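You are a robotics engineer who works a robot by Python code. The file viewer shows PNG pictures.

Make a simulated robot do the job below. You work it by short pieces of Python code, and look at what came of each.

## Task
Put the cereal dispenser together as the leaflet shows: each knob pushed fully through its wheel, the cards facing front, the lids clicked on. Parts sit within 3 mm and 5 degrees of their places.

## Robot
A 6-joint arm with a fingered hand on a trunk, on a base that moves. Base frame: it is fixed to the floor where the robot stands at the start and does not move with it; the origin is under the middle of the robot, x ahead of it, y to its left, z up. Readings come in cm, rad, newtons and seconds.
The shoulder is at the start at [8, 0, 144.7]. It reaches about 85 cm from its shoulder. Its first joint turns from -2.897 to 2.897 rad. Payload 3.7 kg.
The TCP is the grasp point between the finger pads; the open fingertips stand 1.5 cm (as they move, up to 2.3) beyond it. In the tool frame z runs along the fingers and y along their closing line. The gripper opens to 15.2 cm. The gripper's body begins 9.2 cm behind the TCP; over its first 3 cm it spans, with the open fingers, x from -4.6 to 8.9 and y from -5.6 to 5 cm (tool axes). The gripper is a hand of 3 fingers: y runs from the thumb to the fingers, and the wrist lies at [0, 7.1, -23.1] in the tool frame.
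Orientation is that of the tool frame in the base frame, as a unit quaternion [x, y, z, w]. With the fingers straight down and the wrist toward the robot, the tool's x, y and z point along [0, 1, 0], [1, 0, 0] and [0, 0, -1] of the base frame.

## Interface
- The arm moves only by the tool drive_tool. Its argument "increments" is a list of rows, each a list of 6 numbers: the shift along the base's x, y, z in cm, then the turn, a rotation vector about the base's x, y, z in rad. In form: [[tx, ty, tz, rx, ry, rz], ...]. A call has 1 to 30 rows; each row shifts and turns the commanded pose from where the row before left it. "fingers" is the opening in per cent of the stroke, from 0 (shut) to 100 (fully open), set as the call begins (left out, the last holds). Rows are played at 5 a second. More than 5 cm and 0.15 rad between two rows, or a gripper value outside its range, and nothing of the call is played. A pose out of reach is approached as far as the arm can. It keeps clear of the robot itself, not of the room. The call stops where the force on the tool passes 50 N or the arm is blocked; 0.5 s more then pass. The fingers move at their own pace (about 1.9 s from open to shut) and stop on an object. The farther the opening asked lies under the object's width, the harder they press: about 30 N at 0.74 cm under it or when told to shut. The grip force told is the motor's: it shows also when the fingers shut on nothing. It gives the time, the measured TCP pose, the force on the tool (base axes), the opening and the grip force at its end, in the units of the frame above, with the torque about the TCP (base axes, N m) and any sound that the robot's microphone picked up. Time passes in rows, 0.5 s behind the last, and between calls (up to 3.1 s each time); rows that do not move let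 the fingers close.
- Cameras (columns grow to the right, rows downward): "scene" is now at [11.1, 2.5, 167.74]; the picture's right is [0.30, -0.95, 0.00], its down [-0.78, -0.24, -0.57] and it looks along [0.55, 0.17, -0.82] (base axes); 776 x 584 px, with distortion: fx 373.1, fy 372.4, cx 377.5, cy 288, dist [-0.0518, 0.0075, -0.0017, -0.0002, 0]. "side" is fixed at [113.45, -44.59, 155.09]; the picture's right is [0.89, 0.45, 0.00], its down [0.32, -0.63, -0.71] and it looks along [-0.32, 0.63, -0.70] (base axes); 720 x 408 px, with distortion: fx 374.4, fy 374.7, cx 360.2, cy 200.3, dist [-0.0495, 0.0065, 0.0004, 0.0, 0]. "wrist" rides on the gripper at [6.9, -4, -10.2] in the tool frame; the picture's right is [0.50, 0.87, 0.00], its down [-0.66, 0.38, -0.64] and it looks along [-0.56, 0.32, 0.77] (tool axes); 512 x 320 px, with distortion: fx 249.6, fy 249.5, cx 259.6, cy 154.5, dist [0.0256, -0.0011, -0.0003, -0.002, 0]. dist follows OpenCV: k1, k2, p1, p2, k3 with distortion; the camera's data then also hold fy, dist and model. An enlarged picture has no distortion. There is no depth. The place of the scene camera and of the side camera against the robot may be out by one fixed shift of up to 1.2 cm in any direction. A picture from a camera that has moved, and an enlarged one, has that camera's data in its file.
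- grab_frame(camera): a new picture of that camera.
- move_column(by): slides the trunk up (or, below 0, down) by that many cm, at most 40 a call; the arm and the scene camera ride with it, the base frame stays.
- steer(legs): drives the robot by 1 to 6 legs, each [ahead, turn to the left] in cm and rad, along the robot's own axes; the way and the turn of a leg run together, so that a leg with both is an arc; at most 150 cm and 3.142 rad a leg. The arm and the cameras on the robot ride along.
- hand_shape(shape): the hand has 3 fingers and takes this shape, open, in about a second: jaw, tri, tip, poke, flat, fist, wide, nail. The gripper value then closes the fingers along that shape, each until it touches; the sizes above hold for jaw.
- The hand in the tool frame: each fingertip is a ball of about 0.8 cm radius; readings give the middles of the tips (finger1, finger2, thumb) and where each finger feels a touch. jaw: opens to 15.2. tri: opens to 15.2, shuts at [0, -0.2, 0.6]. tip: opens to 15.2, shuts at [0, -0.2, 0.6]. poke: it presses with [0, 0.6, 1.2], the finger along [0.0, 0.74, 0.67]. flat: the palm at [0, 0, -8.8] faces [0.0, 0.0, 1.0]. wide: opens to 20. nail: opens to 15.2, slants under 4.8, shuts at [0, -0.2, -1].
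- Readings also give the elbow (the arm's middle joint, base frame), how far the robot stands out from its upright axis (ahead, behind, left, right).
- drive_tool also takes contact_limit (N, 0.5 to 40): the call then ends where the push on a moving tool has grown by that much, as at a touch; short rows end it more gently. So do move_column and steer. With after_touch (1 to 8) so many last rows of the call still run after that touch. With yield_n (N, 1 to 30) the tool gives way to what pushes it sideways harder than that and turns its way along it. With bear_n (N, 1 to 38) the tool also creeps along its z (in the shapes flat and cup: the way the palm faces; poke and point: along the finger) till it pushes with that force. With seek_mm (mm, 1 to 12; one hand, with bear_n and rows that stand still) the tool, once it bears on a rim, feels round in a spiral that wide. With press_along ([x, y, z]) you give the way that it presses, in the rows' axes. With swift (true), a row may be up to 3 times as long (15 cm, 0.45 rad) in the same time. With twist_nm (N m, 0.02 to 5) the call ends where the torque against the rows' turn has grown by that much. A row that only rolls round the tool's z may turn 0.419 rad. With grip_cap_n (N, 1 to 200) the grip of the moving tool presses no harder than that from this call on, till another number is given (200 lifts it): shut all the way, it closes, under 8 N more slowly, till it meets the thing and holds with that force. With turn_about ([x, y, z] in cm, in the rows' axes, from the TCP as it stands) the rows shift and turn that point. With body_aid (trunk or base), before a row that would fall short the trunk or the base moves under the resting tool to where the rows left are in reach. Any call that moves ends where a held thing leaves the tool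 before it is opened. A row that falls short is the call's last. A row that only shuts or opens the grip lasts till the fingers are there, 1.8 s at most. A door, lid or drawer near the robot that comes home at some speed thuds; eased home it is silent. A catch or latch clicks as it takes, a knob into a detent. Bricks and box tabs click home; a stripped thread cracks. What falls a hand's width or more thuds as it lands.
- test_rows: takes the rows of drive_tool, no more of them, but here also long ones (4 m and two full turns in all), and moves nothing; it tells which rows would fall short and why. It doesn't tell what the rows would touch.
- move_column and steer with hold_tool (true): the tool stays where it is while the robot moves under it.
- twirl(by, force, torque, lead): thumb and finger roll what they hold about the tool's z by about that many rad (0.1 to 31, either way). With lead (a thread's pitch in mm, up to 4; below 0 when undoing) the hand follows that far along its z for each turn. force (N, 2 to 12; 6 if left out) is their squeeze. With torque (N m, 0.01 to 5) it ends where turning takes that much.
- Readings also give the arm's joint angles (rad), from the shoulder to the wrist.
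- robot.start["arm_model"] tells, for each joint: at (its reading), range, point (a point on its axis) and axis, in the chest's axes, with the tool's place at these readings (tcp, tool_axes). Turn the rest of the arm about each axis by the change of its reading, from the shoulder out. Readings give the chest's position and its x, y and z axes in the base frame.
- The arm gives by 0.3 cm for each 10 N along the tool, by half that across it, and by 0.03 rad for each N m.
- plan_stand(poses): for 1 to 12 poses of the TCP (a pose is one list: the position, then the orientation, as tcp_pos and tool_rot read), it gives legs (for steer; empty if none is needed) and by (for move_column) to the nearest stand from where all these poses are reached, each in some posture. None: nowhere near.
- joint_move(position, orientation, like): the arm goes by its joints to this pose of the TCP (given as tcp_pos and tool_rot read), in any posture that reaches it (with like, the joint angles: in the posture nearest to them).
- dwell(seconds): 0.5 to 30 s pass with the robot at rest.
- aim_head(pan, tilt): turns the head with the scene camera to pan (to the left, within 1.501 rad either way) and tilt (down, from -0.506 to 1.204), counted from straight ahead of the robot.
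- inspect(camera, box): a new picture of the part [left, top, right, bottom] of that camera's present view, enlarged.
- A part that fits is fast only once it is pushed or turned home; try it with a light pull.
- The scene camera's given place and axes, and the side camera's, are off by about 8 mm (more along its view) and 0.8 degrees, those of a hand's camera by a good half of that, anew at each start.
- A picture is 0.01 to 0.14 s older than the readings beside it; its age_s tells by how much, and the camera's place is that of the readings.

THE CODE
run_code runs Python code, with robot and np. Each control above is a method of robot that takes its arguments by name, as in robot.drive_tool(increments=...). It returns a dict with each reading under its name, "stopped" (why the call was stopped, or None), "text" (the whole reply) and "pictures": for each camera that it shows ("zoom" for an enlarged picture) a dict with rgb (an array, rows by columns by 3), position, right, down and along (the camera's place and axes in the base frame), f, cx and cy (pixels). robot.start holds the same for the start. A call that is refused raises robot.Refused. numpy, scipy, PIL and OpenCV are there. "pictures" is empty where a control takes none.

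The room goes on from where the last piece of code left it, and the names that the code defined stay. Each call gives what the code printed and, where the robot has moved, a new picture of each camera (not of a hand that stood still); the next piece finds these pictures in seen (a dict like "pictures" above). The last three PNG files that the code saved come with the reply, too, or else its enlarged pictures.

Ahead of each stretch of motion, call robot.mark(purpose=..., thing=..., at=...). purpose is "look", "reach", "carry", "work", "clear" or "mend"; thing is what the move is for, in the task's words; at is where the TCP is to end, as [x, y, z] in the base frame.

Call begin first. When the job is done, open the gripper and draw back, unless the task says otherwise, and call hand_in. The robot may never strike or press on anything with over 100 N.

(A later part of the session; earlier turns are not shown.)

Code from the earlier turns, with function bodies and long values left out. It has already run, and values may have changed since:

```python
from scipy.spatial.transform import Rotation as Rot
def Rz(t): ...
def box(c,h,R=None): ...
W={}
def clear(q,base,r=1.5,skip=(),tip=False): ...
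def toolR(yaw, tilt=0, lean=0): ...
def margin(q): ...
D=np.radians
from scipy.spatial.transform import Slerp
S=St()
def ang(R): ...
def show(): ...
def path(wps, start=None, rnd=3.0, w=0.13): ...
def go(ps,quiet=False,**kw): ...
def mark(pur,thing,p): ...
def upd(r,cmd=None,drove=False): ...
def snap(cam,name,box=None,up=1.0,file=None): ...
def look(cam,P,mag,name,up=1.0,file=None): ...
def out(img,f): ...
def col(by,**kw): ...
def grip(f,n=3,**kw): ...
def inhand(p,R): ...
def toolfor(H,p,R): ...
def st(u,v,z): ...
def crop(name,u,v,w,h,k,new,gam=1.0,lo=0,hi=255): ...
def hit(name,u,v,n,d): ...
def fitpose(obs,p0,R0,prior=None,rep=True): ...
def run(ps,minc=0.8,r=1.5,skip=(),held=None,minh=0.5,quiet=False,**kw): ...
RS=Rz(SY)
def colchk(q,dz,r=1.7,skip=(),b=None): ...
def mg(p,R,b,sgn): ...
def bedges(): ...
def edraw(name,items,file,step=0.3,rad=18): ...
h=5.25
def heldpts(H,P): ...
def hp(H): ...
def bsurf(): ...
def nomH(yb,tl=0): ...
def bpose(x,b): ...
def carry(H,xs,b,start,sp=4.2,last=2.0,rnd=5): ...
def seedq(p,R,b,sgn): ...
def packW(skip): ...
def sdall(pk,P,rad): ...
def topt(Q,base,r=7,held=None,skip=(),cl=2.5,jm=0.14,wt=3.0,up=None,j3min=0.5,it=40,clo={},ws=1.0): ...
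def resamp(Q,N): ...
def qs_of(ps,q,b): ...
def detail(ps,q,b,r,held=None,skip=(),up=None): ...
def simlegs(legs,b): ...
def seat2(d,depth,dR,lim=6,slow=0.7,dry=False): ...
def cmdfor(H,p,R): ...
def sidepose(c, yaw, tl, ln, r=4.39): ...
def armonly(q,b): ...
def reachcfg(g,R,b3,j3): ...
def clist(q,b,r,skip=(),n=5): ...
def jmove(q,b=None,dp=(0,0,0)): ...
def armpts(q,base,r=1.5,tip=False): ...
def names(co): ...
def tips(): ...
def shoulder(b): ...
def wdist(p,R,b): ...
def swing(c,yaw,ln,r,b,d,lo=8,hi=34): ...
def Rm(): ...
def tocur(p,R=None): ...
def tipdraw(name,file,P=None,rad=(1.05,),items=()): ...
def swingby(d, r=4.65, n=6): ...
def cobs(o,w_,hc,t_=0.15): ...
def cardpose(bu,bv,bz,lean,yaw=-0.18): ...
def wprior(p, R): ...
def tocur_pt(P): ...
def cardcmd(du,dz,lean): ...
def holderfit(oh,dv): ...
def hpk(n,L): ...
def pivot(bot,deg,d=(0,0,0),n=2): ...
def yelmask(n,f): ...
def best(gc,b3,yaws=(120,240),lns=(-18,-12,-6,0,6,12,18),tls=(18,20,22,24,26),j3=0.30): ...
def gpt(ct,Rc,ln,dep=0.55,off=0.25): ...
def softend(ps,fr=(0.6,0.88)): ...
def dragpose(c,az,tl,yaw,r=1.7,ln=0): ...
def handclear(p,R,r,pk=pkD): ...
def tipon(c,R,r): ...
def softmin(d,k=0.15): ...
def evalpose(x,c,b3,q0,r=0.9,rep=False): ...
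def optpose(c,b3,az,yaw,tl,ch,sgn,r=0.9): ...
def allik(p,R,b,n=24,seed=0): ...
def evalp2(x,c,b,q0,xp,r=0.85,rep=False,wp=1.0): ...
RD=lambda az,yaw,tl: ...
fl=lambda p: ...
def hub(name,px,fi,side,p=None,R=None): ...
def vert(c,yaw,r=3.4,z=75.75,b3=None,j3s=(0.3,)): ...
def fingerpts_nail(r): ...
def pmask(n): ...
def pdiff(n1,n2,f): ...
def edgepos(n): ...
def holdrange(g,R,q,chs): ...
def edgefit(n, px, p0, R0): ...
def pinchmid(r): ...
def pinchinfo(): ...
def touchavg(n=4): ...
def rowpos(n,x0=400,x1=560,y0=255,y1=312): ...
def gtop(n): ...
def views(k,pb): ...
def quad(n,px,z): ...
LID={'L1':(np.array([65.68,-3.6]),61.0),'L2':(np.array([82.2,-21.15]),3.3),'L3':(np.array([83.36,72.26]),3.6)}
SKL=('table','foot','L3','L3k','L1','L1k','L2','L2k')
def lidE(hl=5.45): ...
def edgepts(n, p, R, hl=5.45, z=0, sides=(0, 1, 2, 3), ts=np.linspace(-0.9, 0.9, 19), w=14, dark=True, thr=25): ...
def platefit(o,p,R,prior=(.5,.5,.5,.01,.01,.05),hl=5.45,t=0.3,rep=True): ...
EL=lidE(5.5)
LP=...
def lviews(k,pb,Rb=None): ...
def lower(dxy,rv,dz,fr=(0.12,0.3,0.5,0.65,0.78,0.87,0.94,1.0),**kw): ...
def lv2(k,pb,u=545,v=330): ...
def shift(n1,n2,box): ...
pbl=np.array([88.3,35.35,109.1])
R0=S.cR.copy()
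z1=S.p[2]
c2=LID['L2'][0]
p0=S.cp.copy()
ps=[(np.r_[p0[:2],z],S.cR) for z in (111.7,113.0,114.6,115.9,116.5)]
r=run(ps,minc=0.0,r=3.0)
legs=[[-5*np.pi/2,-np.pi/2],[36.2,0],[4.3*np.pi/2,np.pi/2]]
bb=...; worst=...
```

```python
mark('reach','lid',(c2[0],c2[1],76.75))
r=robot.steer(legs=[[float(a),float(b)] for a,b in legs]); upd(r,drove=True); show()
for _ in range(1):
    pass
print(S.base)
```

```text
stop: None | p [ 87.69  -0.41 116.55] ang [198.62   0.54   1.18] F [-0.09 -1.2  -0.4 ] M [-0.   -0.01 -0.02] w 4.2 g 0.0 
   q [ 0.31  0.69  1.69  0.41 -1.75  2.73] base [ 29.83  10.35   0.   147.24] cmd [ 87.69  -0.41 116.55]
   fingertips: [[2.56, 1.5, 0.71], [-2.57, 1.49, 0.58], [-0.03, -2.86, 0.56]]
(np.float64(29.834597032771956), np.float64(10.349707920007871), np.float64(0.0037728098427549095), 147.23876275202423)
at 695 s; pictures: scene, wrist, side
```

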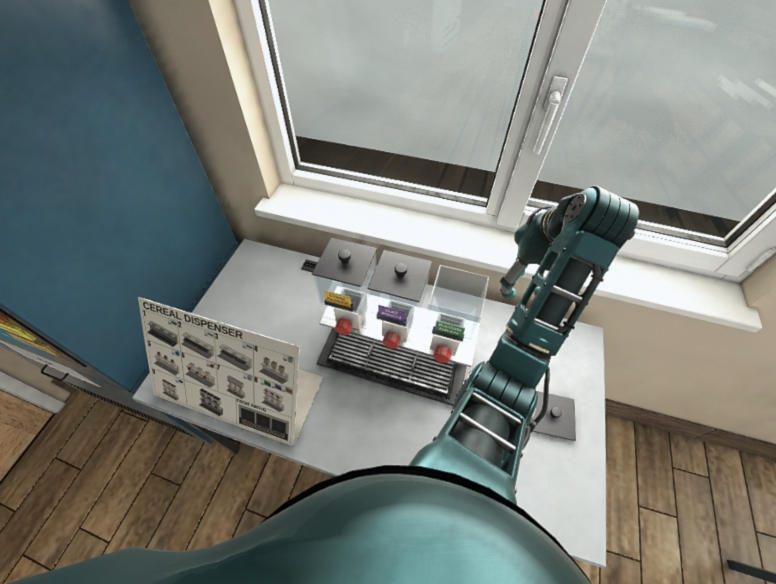

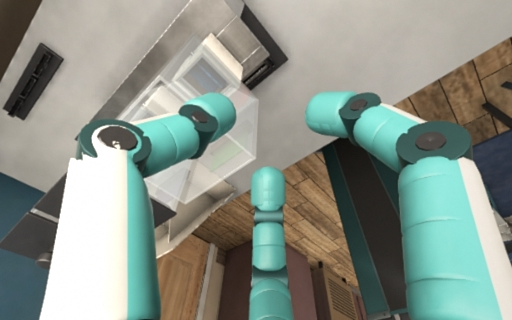

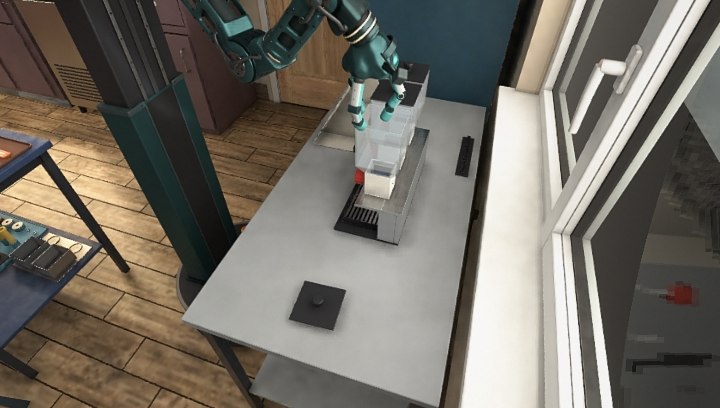

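```python
YG=212.0; CG=127.0; RG=toolR(D(YG),0,0); zH=80.2
b=S.base; dzc=CG-b[3]
pH=np.r_[c2,zH-dzc]; qH,ok=seedq(pH,RG,b,1); print(pH,qH,ok,seedq(np.r_[c2,76.5],RG,tuple(b[:3])+(CG,),1))
sl=Slerp([0,1],Rot.from_matrix([S.cR,RG]))
ps=softend(path([(np.array([86,-8,113.5]),sl(0.3).as_matrix(),4.0),(pH,RG,4.0)],rnd=5))
print(colchk(qH,dzc,2.9,('L2k',)))
r=run(ps,minc=3.0,r=3.0)
r=col(zH-S.p[2])
pl=np.r_[c2,75.0]; Rl=Rz(D(3.3))
snap('wrist','lw7',None,2.0); o=edgepts('lw7',pl,Rl,hl=5.47,w=18); pw,Rw=platefit(o,pl,Rl,prior=(.5,.5,.3,.003,.003,.05),hl=5.47,t=0.4); edraw('lw7',[(EL,pw,Rw,(0,255,0))],'a.png',rad=14)
look('side',pl+[0,0,2],6,'ls7',up=1.5); tipdraw('ls7','b.png',rad=(0.8,),items=[(EL,pw,Rw,(0,255,0))])
```

```text
[ 82.2  -21.15 100.44] [ 0.75  0.75  0.92  0.67 -1.47  1.84] True (array([ 0.75,  0.77,  0.73,  0.69, -1.34,  1.73]), True)
(3.55, 'L2', np.float64(-20.2))
 rows 10 bad [] margin 0.26 jump 0.18 clear (7.05, 'BR', 0)  q [ 0.75  0.75  0.92  0.67 -1.47  1.84]
stop: None | p [ 82.18 -21.22 100.39] ang [211.79  -0.02   0.03] F [-0.03  0.41  0.3 ] M [-0.01  0.01  0.03] w 4.2 g 0.1 
   q [ 0.75  0.74  0.92  0.67 -1.47  1.84] base [ 29.85  10.31   0.   147.21] cmd [ 82.2  -21.15 100.44]
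   fingertips: [[2.56, 1.5, 0.71], [-2.57, 1.49, 0.58], [-0.03, -2.86, 0.56]] | joints allow a turn about the tool's z of: [1.047, -0.524]
stop: None | p [ 82.18 -21.2   80.19] ang [211.79  -0.13  -0.03] F [ 0.28  0.46 -0.2 ] M [0.03 0.01 0.02] w 4.2 g 0.1 
   q [ 0.75  0.74  0.92  0.67 -1.47  1.84] base [ 29.86  10.3    0.   127.07] cmd [ 82.2  -21.15  80.25]
   fingertips: [[2.56, 1.5, 0.71], [-2.57, 1.49, 0.58], [-0.03, -2.86, 0.56]]
plate [ 82.21 -21.15  74.98] rpy [0.   0.01 3.47] n 41 [12, 7, 10, 12] rms 0.003
at 701 s; pictures: scene, wrist, side, a.png, b.png
```

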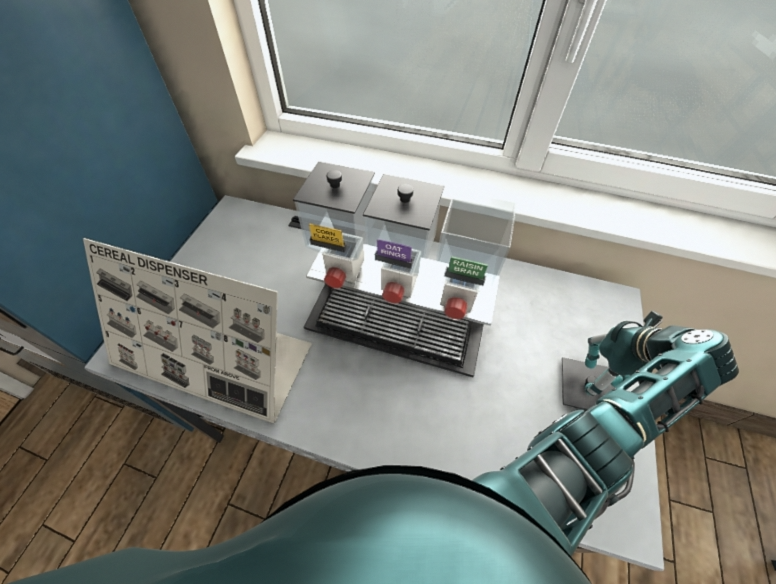

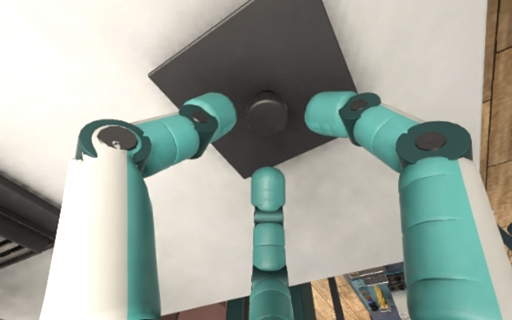

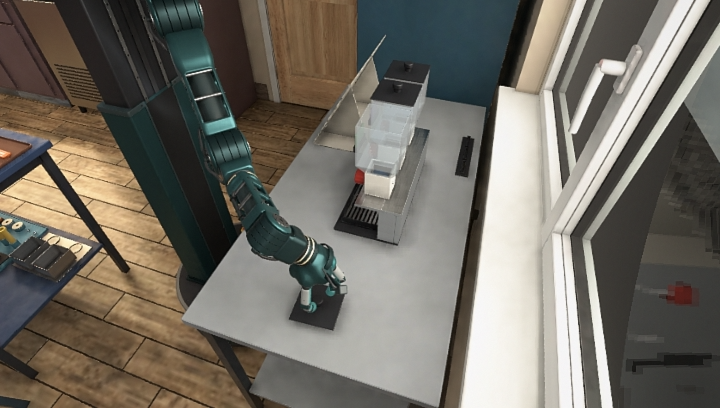

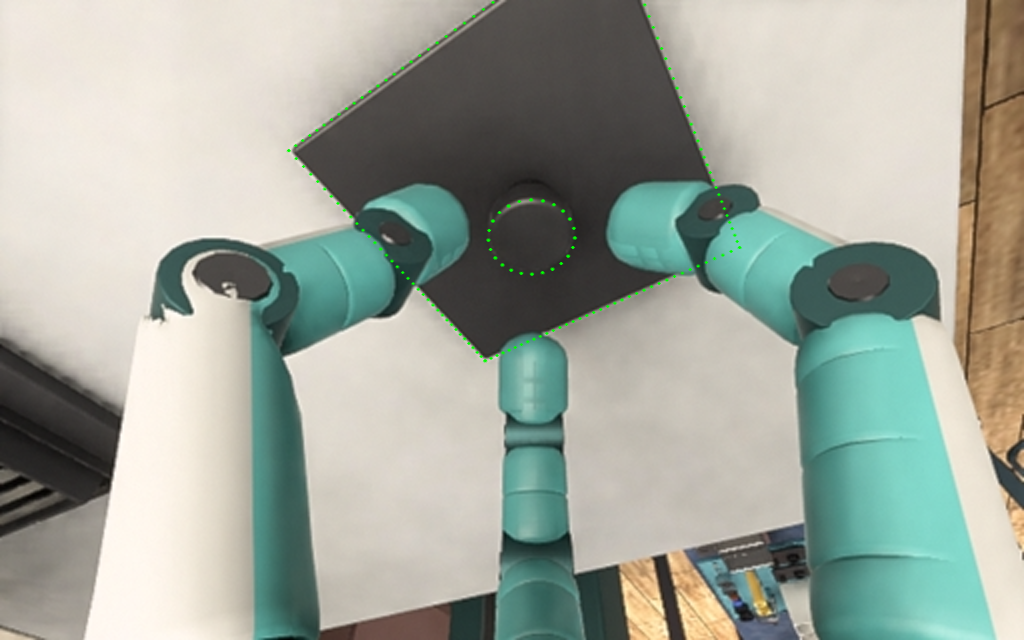

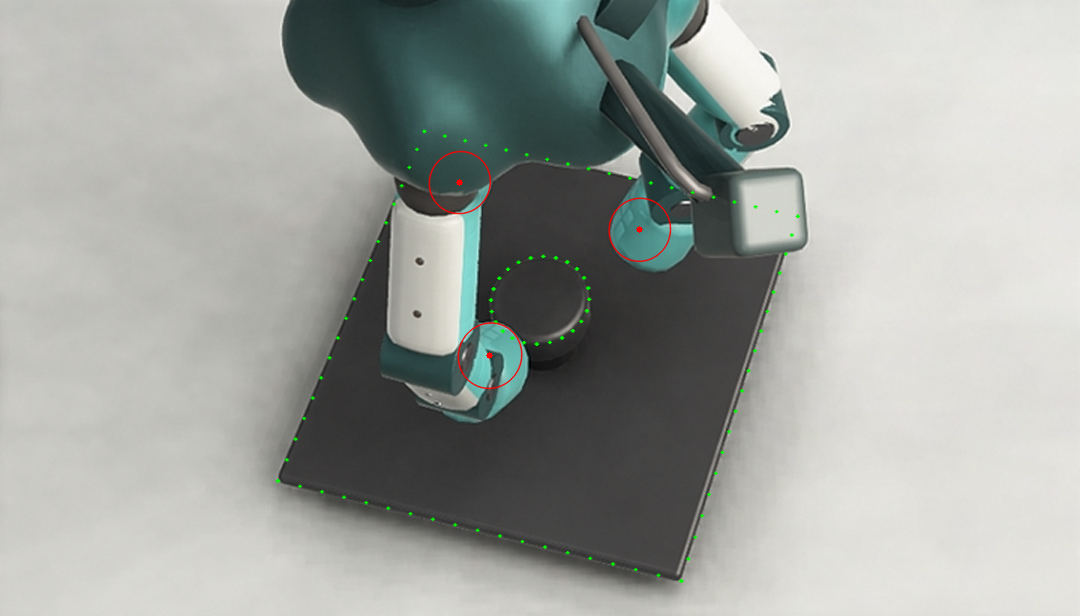

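```python
d_=np.r_[pw[:2]-S.p[:2],0]; p0=S.cp.copy(); dz=76.78-S.p[2]
ps=[(p0+d_*min(1,2*s)+[0,0,dz*s],S.cR) for s in (0.15,0.42,0.68,0.86,0.95,1.0)]
r=run(ps,minc=-1,r=2.9,skip=SKL,contact_limit=3)
r=grip(0,n=4,grip_cap_n=20)
snap('wrist','lw8',None,2.0); o=edgepts('lw8',pw,Rw,hl=5.47); pw2,Rw2=platefit(o,pw,Rw,prior=(.5,.5,.5,.02,.02,.05),hl=5.47,t=0.4); edraw('lw8',[(EL,pw2,Rw2,(0,255,0))],'a.png',rad=14)
snap('scene','fr1',[285,150,525,330],1.2,file='b.png')
snap('scene','fr2',[295,255,495,385],1.2,file='c.png')
```

```text
rows 6 bad [] margin 0.55 jump 0.04 clear (19.75, 'shelf', 5)  q [ 0.75  0.76  0.75  0.69 -1.36  1.74]
stop: None | p [ 82.16 -21.09  76.76] ang [211.79  -0.11  -0.  ] F [0.02 0.1  0.4 ] M [ 0.    0.   -0.01] w 4.2 g 0.1 
   q [ 0.74  0.76  0.75  0.69 -1.35  1.75] base [ 29.85  10.29   0.   127.06] cmd [ 82.23 -21.1   76.84]
   fingertips: [[2.56, 1.5, 0.71], [-2.57, 1.49, 0.58], [-0.03, -2.86, 0.56]] | touch: [[2.49, 1.23, 1.56], -, -] | joints allow a turn about the tool's z of: [1.047, -0.175]
stop: None | p [ 82.15 -21.08  76.71] ang [211.76  -0.02   0.  ] F [-0.16 -0.38  0.2 ] M [-0.01  0.02  0.04] w 1.99 g 13.9 
   q [ 0.74  0.76  0.75  0.69 -1.35  1.75] base [ 29.85  10.28   0.   127.06] cmd [ 82.23 -21.1   76.84]
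   mean force: [0.08, -0.19, 0.61] | fingertips: [[1.45, 0.95, 0.6], [-1.67, 0.95, 0.66], [-0.02, -1.78, 0.53]] | touch: [[1.14, 0.81, 0.75], [-1.23, 0.64, 0.53], [0.04, -1.41, 0.56]] | joints allow a turn about the tool's z of: [1.047, -0.175]
plate [ 82.08 -21.07  74.99] rpy [0.21 0.56 3.5 ] n 45 [10, 9, 12, 14] rms 0.004
at 704 s; pictures: scene, wrist, side, a.png, b.png, c.png
```

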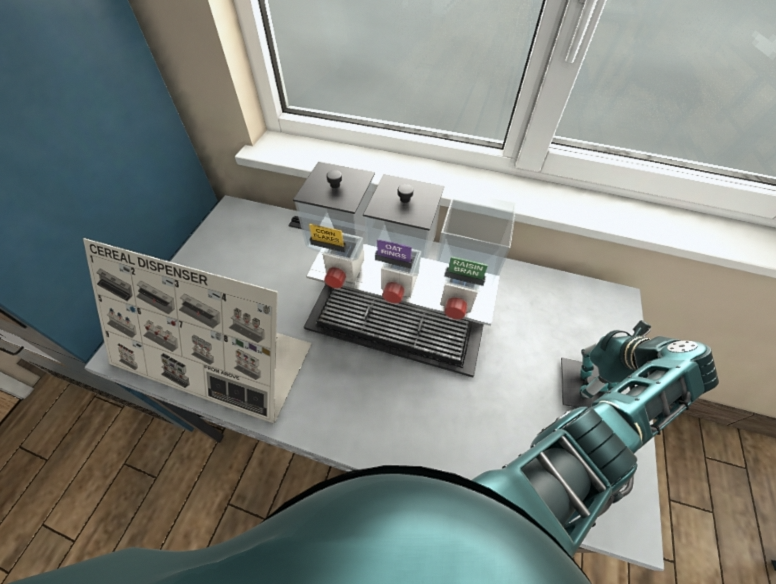

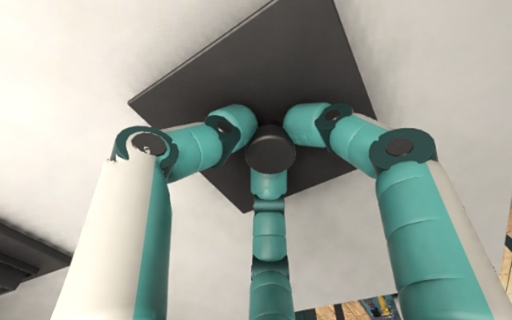

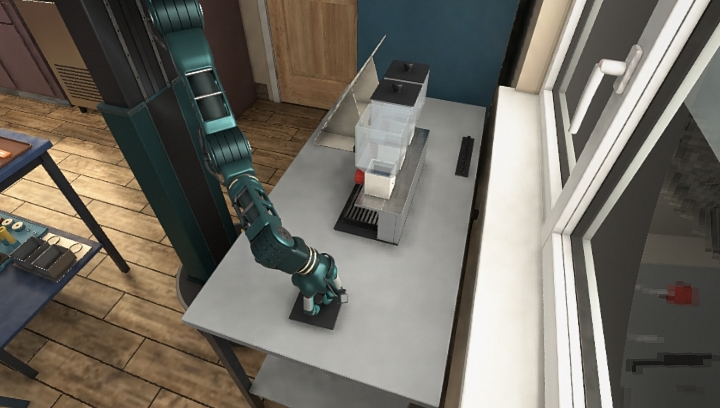

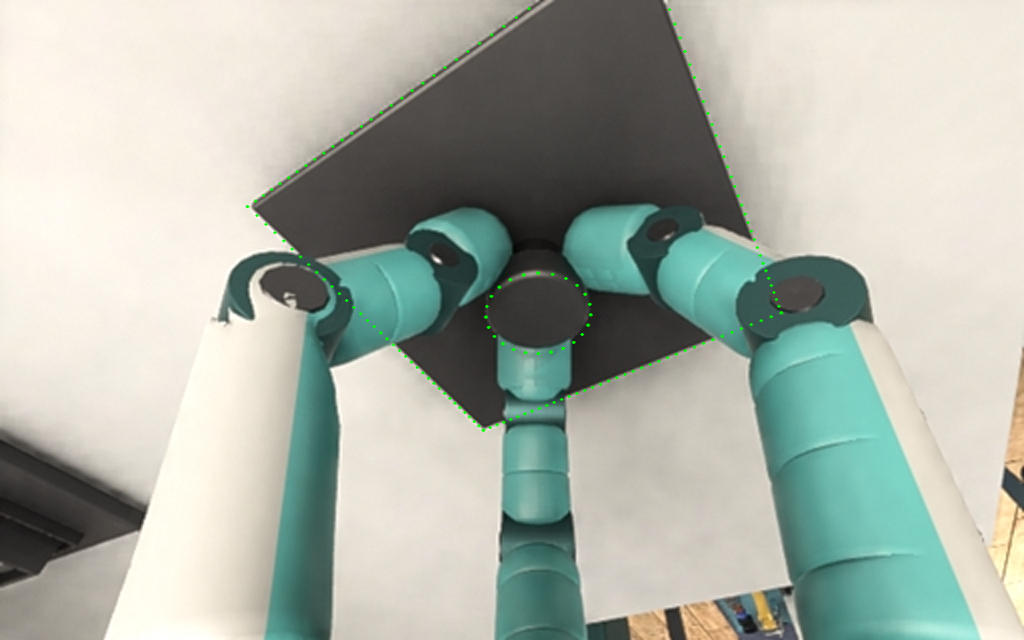

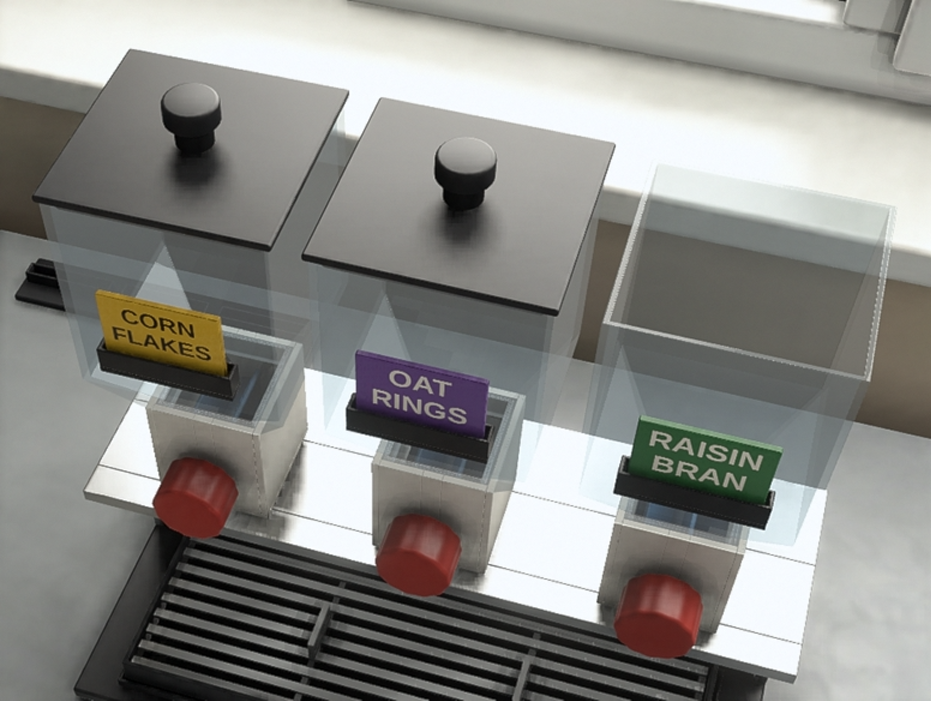

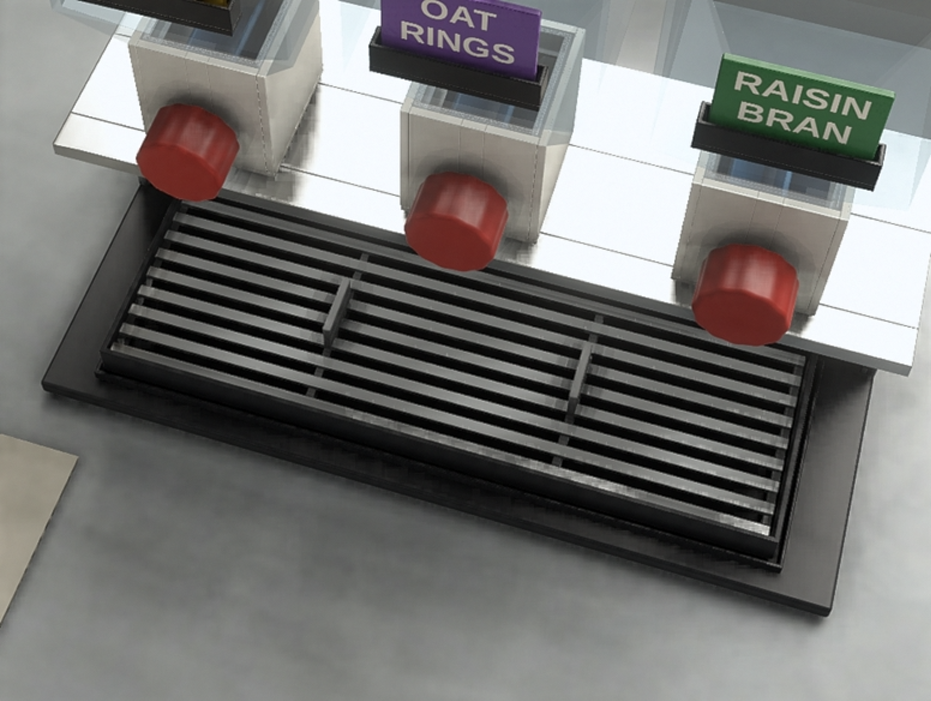

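```python
for k,dv in (('l',12.5),('m',0),('r',-12.5)):
    look('scene',st(-5.1,dv,90.03),6,'kf'+k,up=1.5); look('scene',st(-5.9,dv,102.5),6,'cf'+k,up=1.5)
Hl=inhand(pw2,Slerp([0,1],Rot.from_matrix([Rw2,Rz(D(3.5))]))(0.6).as_matrix()); HP=heldpts(Hl,LP); W.pop('L2'); W.pop('L2k')
CH=147.3
mark('carry','lid',(88.25,10.3,111.1))
r=col(CH-S.base[3])
pE,RE=toolfor(Hl,(88.17,10.25,111.55),Rz(D(0.2))); print(pE,ang(RE))
sl=Slerp([0,1],Rot.from_matrix([S.cR,RE]))
wps=[(np.array([84,-14,108]),sl(0.2).as_matrix(),4.0),(np.array([86,-4,114.8]),sl(0.6).as_matrix(),4.0),(pE+[-0.5,-3.5,1.4],sl(0.95).as_matrix(),3.6),(pE,RE,1.6)]
ps=softend(path(wps,rnd=5))
detail(ps,S.q,S.base,1.7,held=HP)
r=run(ps,minc=1.5,r=1.7,held=HP,minh=1.0)
pbr=np.array([88.22,10.3,109.1])
lviews('r1',pbr)
```

```text
stop: None | p [ 82.13 -21.14  96.91] ang [211.8   -0.13  -0.01] F [-0.18 -0.48 -0.4 ] M [-0.01  0.01 -0.04] w 1.97 g 20.6 
   q [ 0.74  0.76  0.75  0.69 -1.35  1.75] base [ 29.84  10.28   0.   147.22] cmd [ 82.23 -21.1   97.08]
   fingertips: [[1.45, 0.95, 0.6], [-1.56, 0.93, 0.45], [-0.02, -1.78, 0.53]] | touch: [[1.05, 0.86, 0.57], [-1.22, 0.71, 0.52], [-0.1, -1.37, 0.54]]
[ 88.23  10.24 113.27] [208.46   0.2   -0.08]
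[ 82.5 -20.   98.7] yaw 212 tilt 0 m 0.58 j3 0.90 held 19.2 BR (20.9, 'BR') 
[ 83.  -17.9 102. ] yaw 212 tilt 0 m 0.48 j3 1.10 held 17.1 BR (19.12, 'BR') 
[ 83.6 -15.8 105.2] yaw 211 tilt 0 m 0.40 j3 1.26 held 14.9 BR (16.99, 'BR') 
[ 84.1 -13.3 108. ] yaw 211 tilt 0 m 0.33 j3 1.38 held 12.4 BR (14.81, 'BR') 
[ 84.7 -10.3 110.5] yaw 211 tilt 0 m 0.28 j3 1.49 held 9.6 BR (12.67, 'BR') 
[ 85.4  -7.1 112.6] yaw 210 tilt 0 m 0.24 j3 1.58 held 6.6 BR (10.24, 'BR') 
[ 86.   -3.8 114.1] yaw 210 tilt 0 m 0.22 j3 1.64 held 4.3 BR (8.0, 'BR') 
[ 86.6  -0.5 114.7] yaw 209 tilt 0 m 0.22 j3 1.68 held 2.9 BR (5.77, 'BR') 
[ 87.1   3.  114.7] yaw 209 tilt 0 m 0.24 j3 1.70 held 2.9 BR (4.17, 'BR') 
[ 87.6   5.8 114.5] yaw 209 tilt 0 m 0.26 j3 1.71 held 2.7 BR (3.89, 'BR') 
[ 87.9   8.1 114.1] yaw 209 tilt 0 m 0.29 j3 1.71 held 2.3 BR (3.47, 'BR') 
[ 88.1   9.5 113.6] yaw 208 tilt 0 m 0.29 j3 1.70 held 1.7 BR (2.9, 'BR') 
[ 88.2   9.9 113.4] yaw 208 tilt 0 m 0.28 j3 1.70 held 1.6 BR (2.73, 'BR') 
[ 88.2  10.1 113.3] yaw 208 tilt 0 m 0.28 j3 1.70 held 1.5 BR (2.65, 'BR') 
[ 88.2  10.2 113.3] yaw 208 tilt 0 m 0.28 j3 1.69 held 1.4 BR (2.61, 'BR') 
 rows 15 bad [] margin 0.22 jump 0.20 clear (2.61, 'BR', 14) ('held', (1.45, 'BR', 14)) q [ 0.08  0.61  1.69  0.36 -1.68  2.72]
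stop: None | p [ 88.23  10.26 113.18] ang [208.59   0.19   0.16] F [ 0.18 -0.13 -0.9 ] M [ 0.02  0.02 -0.01] w 2.02 g 19.8 
   q [ 0.08  0.61  1.69  0.36 -1.68  2.72] base [ 29.84  10.28   0.   147.21] cmd [ 88.23  10.24 113.27]
   fingertips: [[1.45, 0.8, 0.63], [-1.56, 0.93, 0.45], [-0.02, -1.78, 0.53]] | touch: [[1.18, 0.82, 0.75], [-1.22, 0.7, 0.54], [-0.05, -1.41, 0.76]] | joints allow a turn about the tool's z of: [0.349, -0.873]
at 711 s; pictures: scene, wrist, side, a.png, b.png, c.png
```

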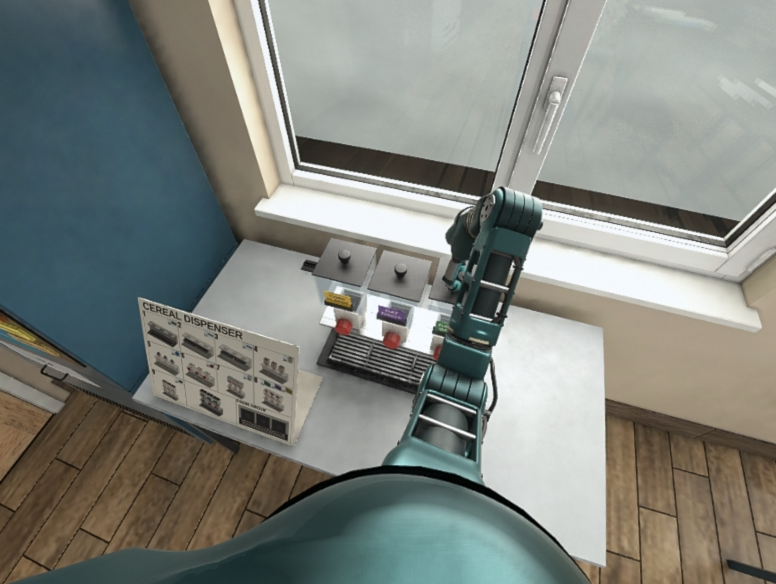

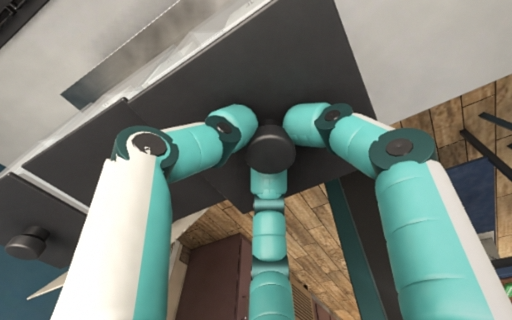

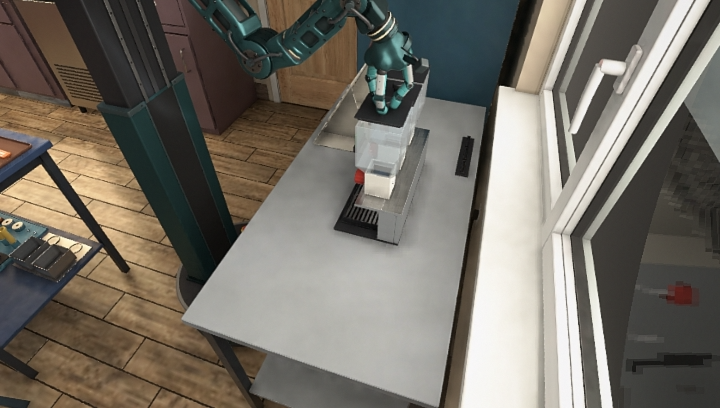

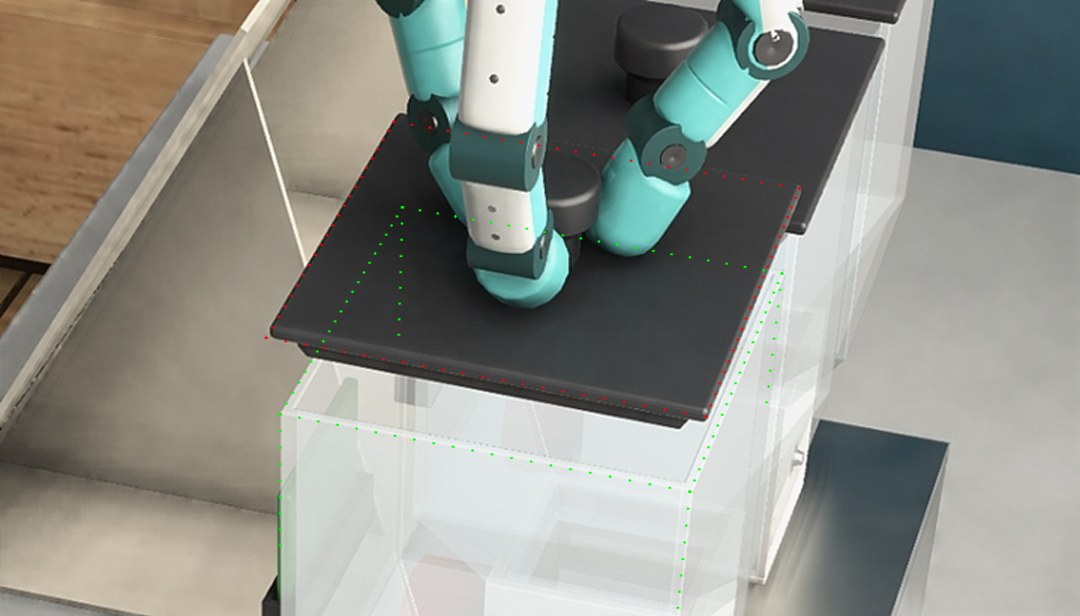

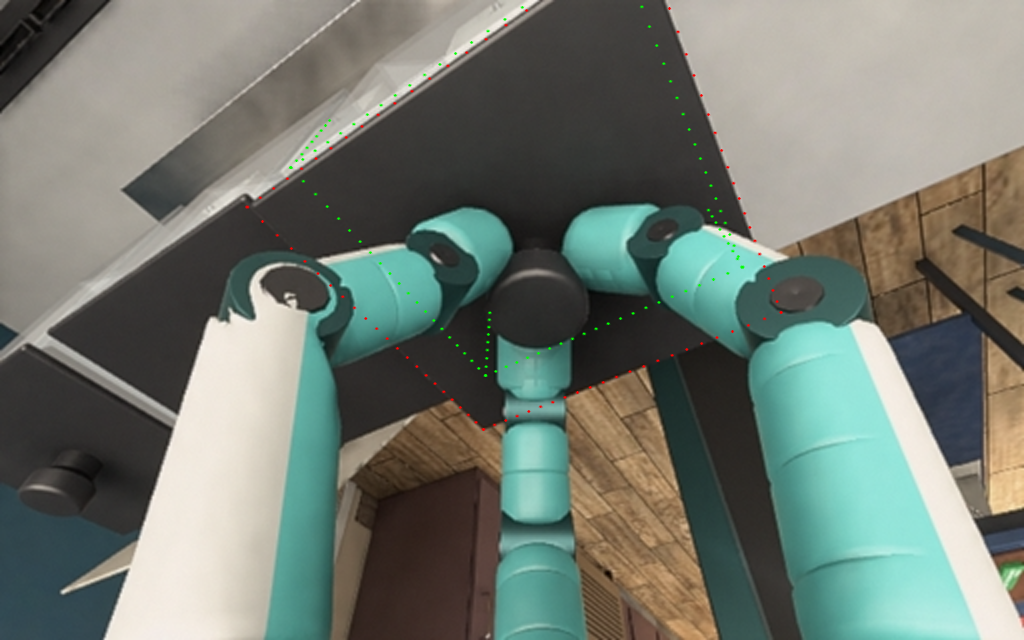

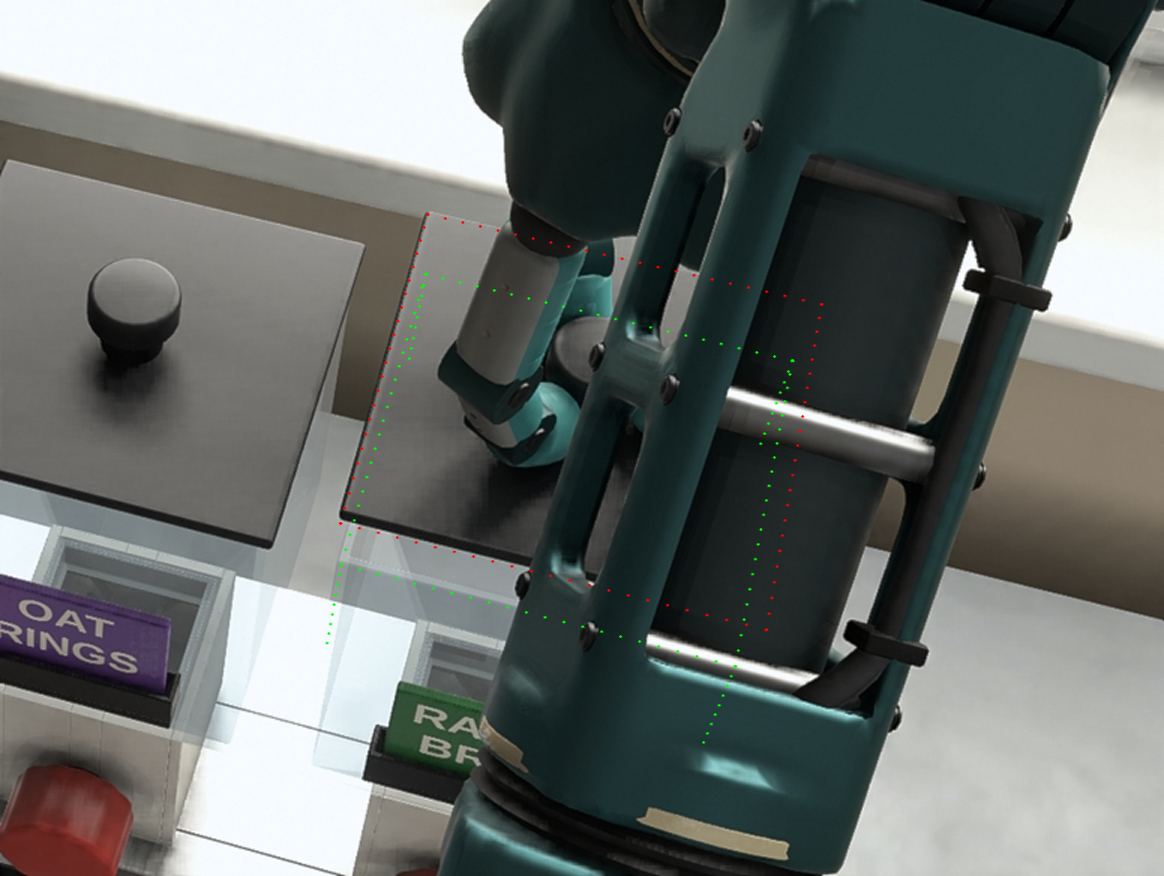

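```python
a=crop('sr1',320,370,160,160,4,'A1',gam=0.6); b_=crop('sr1',685,445,160,160,4,'A2',gam=0.6); out(np.hstack([a,b_]),'a.png')
a=crop('sr1',400,140,130,130,4,'A3',gam=0.5); b_=crop('sr1',780,230,130,130,4,'A4',gam=0.6); out(np.hstack([a,b_]),'b.png')
a=crop('cr1',425,240,130,130,4,'B1',gam=0.9); b_=crop('cr1',355,540,130,130,4,'B2',gam=1.3); out(np.hstack([a,b_]),'c.png')
```

```text
at 711 s; pictures: a.png, b.png, c.png
```

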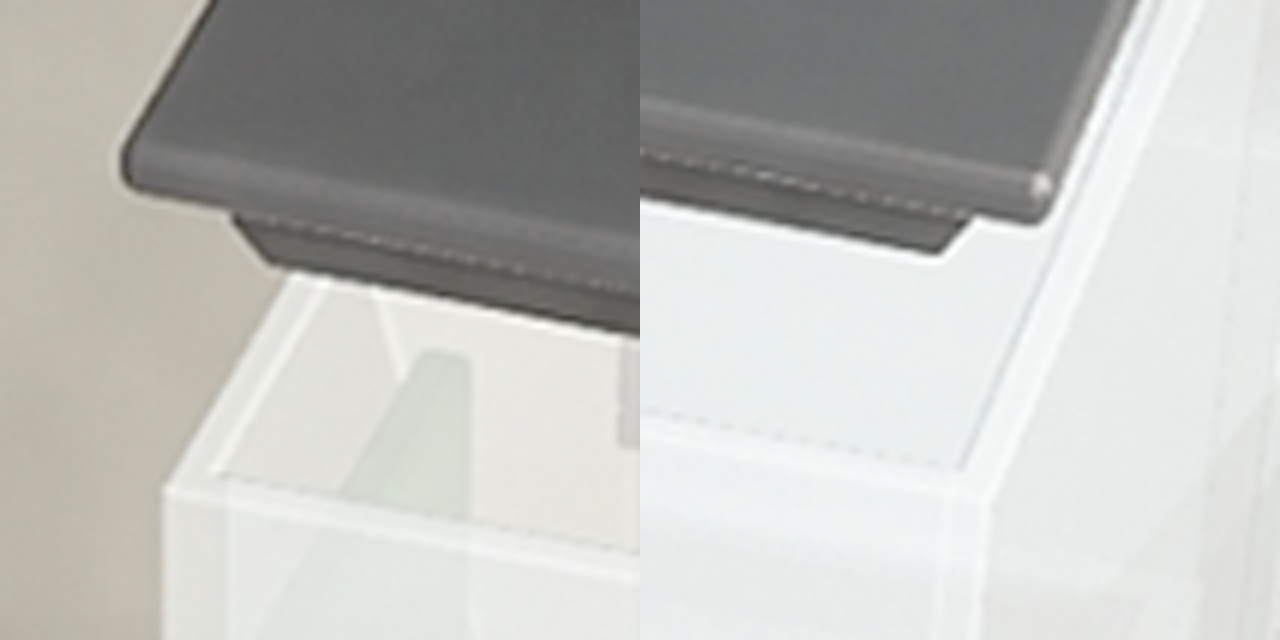

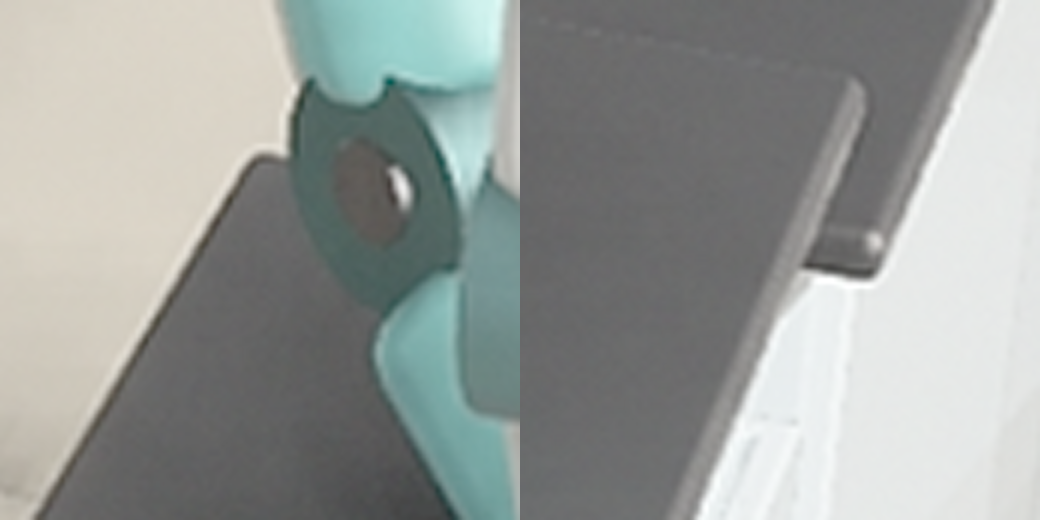

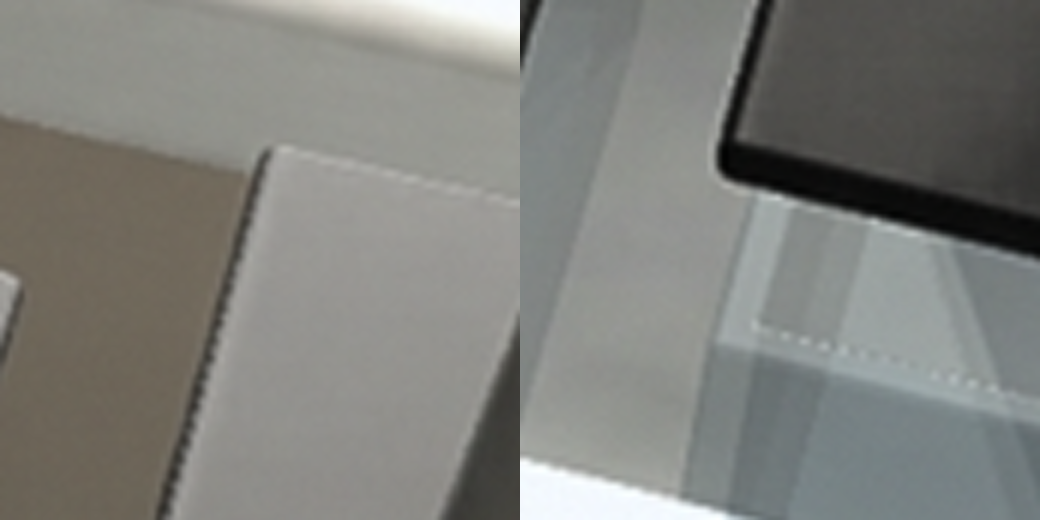

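```python
ob=[('A1',163,489,(-h,-h,0)),('A2',352,500,(h,-h,0)),('A4',283,422,(h,h,0)),('B2',194,339,(-h,h,0))]
pb_,Rb_=fitpose(ob,pbr,RS,prior=[1,1,1,.003,.003,.03])
pl_,Rl_=hp(Hl); print(pl_,Rot.from_matrix(Rl_).as_euler('xyz',degrees=True))
L_=5.47
ol=[('A1',121,189,(-L_,-L_,-.4)),('A2',410,229,(L_,-L_,-.4)),('A3',254,150,(-L_,L_,0)),('A4',346,76,(L_,L_,0)),('B1',268,142,(L_,L_,0)),('B2',195,180,(-L_,L_,-.4))]
pf,Rf=fitpose(ol,pl_,Rl_,prior=[1,1,1,.03,.03,.03]); print(pf-pb_)
a=hit('A1',227,213,[0,1,0],pf[1]-4.95); b_=hit('A2',332,218,[0,1,0],pf[1]-4.95); print('plug',a,b_,(a[0]+b_[0])/2)
a=hit('A1',215,473,[0,1,0],pb_[1]-5); b_=hit('A2',320,471,[0,1,0],pb_[1]-5); print('opening',a,b_,(a[0]+b_[0])/2)
```

```text
fit [ 88.29  10.38 109.13] rpy [ 0.26 -0.05 -0.35] res [10.9  2.   0.2  1.1]
[ 88.16  10.28 111.46] [0.24 0.01 0.33]
fit [ 88.23  10.36 111.69] rpy [-0.2   0.9   0.25] res [2.8 1.7 2.4 1.4 0.3 9.5]
[-0.05 -0.02  2.56]
plug [ 83.27   5.41 111.  ] [ 93.17   5.41 110.87] 88.21840618493542
opening [ 83.21   5.38 109.12] [ 93.25   5.38 109.08] 88.22987733585084
at 711 s; pictures: none, as the robot has not moved
```

```python
z0=S.p[2]
r=lower((0.03,0.02),(0.0,-0.7,-0.45),-2.12,contact_limit=4); print('down',z0-S.p[2])
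lv2('r2',pbr)
```

```text
rows 8 bad [] margin 0.28 jump 0.01 clear (4.8, 'LM', 7)  q [ 0.08  0.57  1.68  0.35 -1.62  2.71]
stop: None | p [ 88.28  10.2  111.13] ang [208.07   0.81  -0.14] F [-0.72 -0.09  1.9 ] M [ 0.01 -0.    0.  ] w 2.01 g 20.1 
   q [ 0.08  0.57  1.68  0.35 -1.62  2.7 ] base [ 29.85  10.28   0.   147.22] cmd [ 88.24  10.25 111.15]
   fingertips: [[1.45, 0.8, 0.63], [-1.56, 0.93, 0.45], [-0.02, -1.78, 0.53]] | touch: [[1.02, 0.84, 0.69], [-1.21, 0.65, 0.54], [-0.09, -1.4, 0.7]] | joints allow a turn about the tool's z of: [0.349, -1.047]
down 2.051550846508306
at 713 s; pictures: scene, wrist, side, a.png, b.png
```

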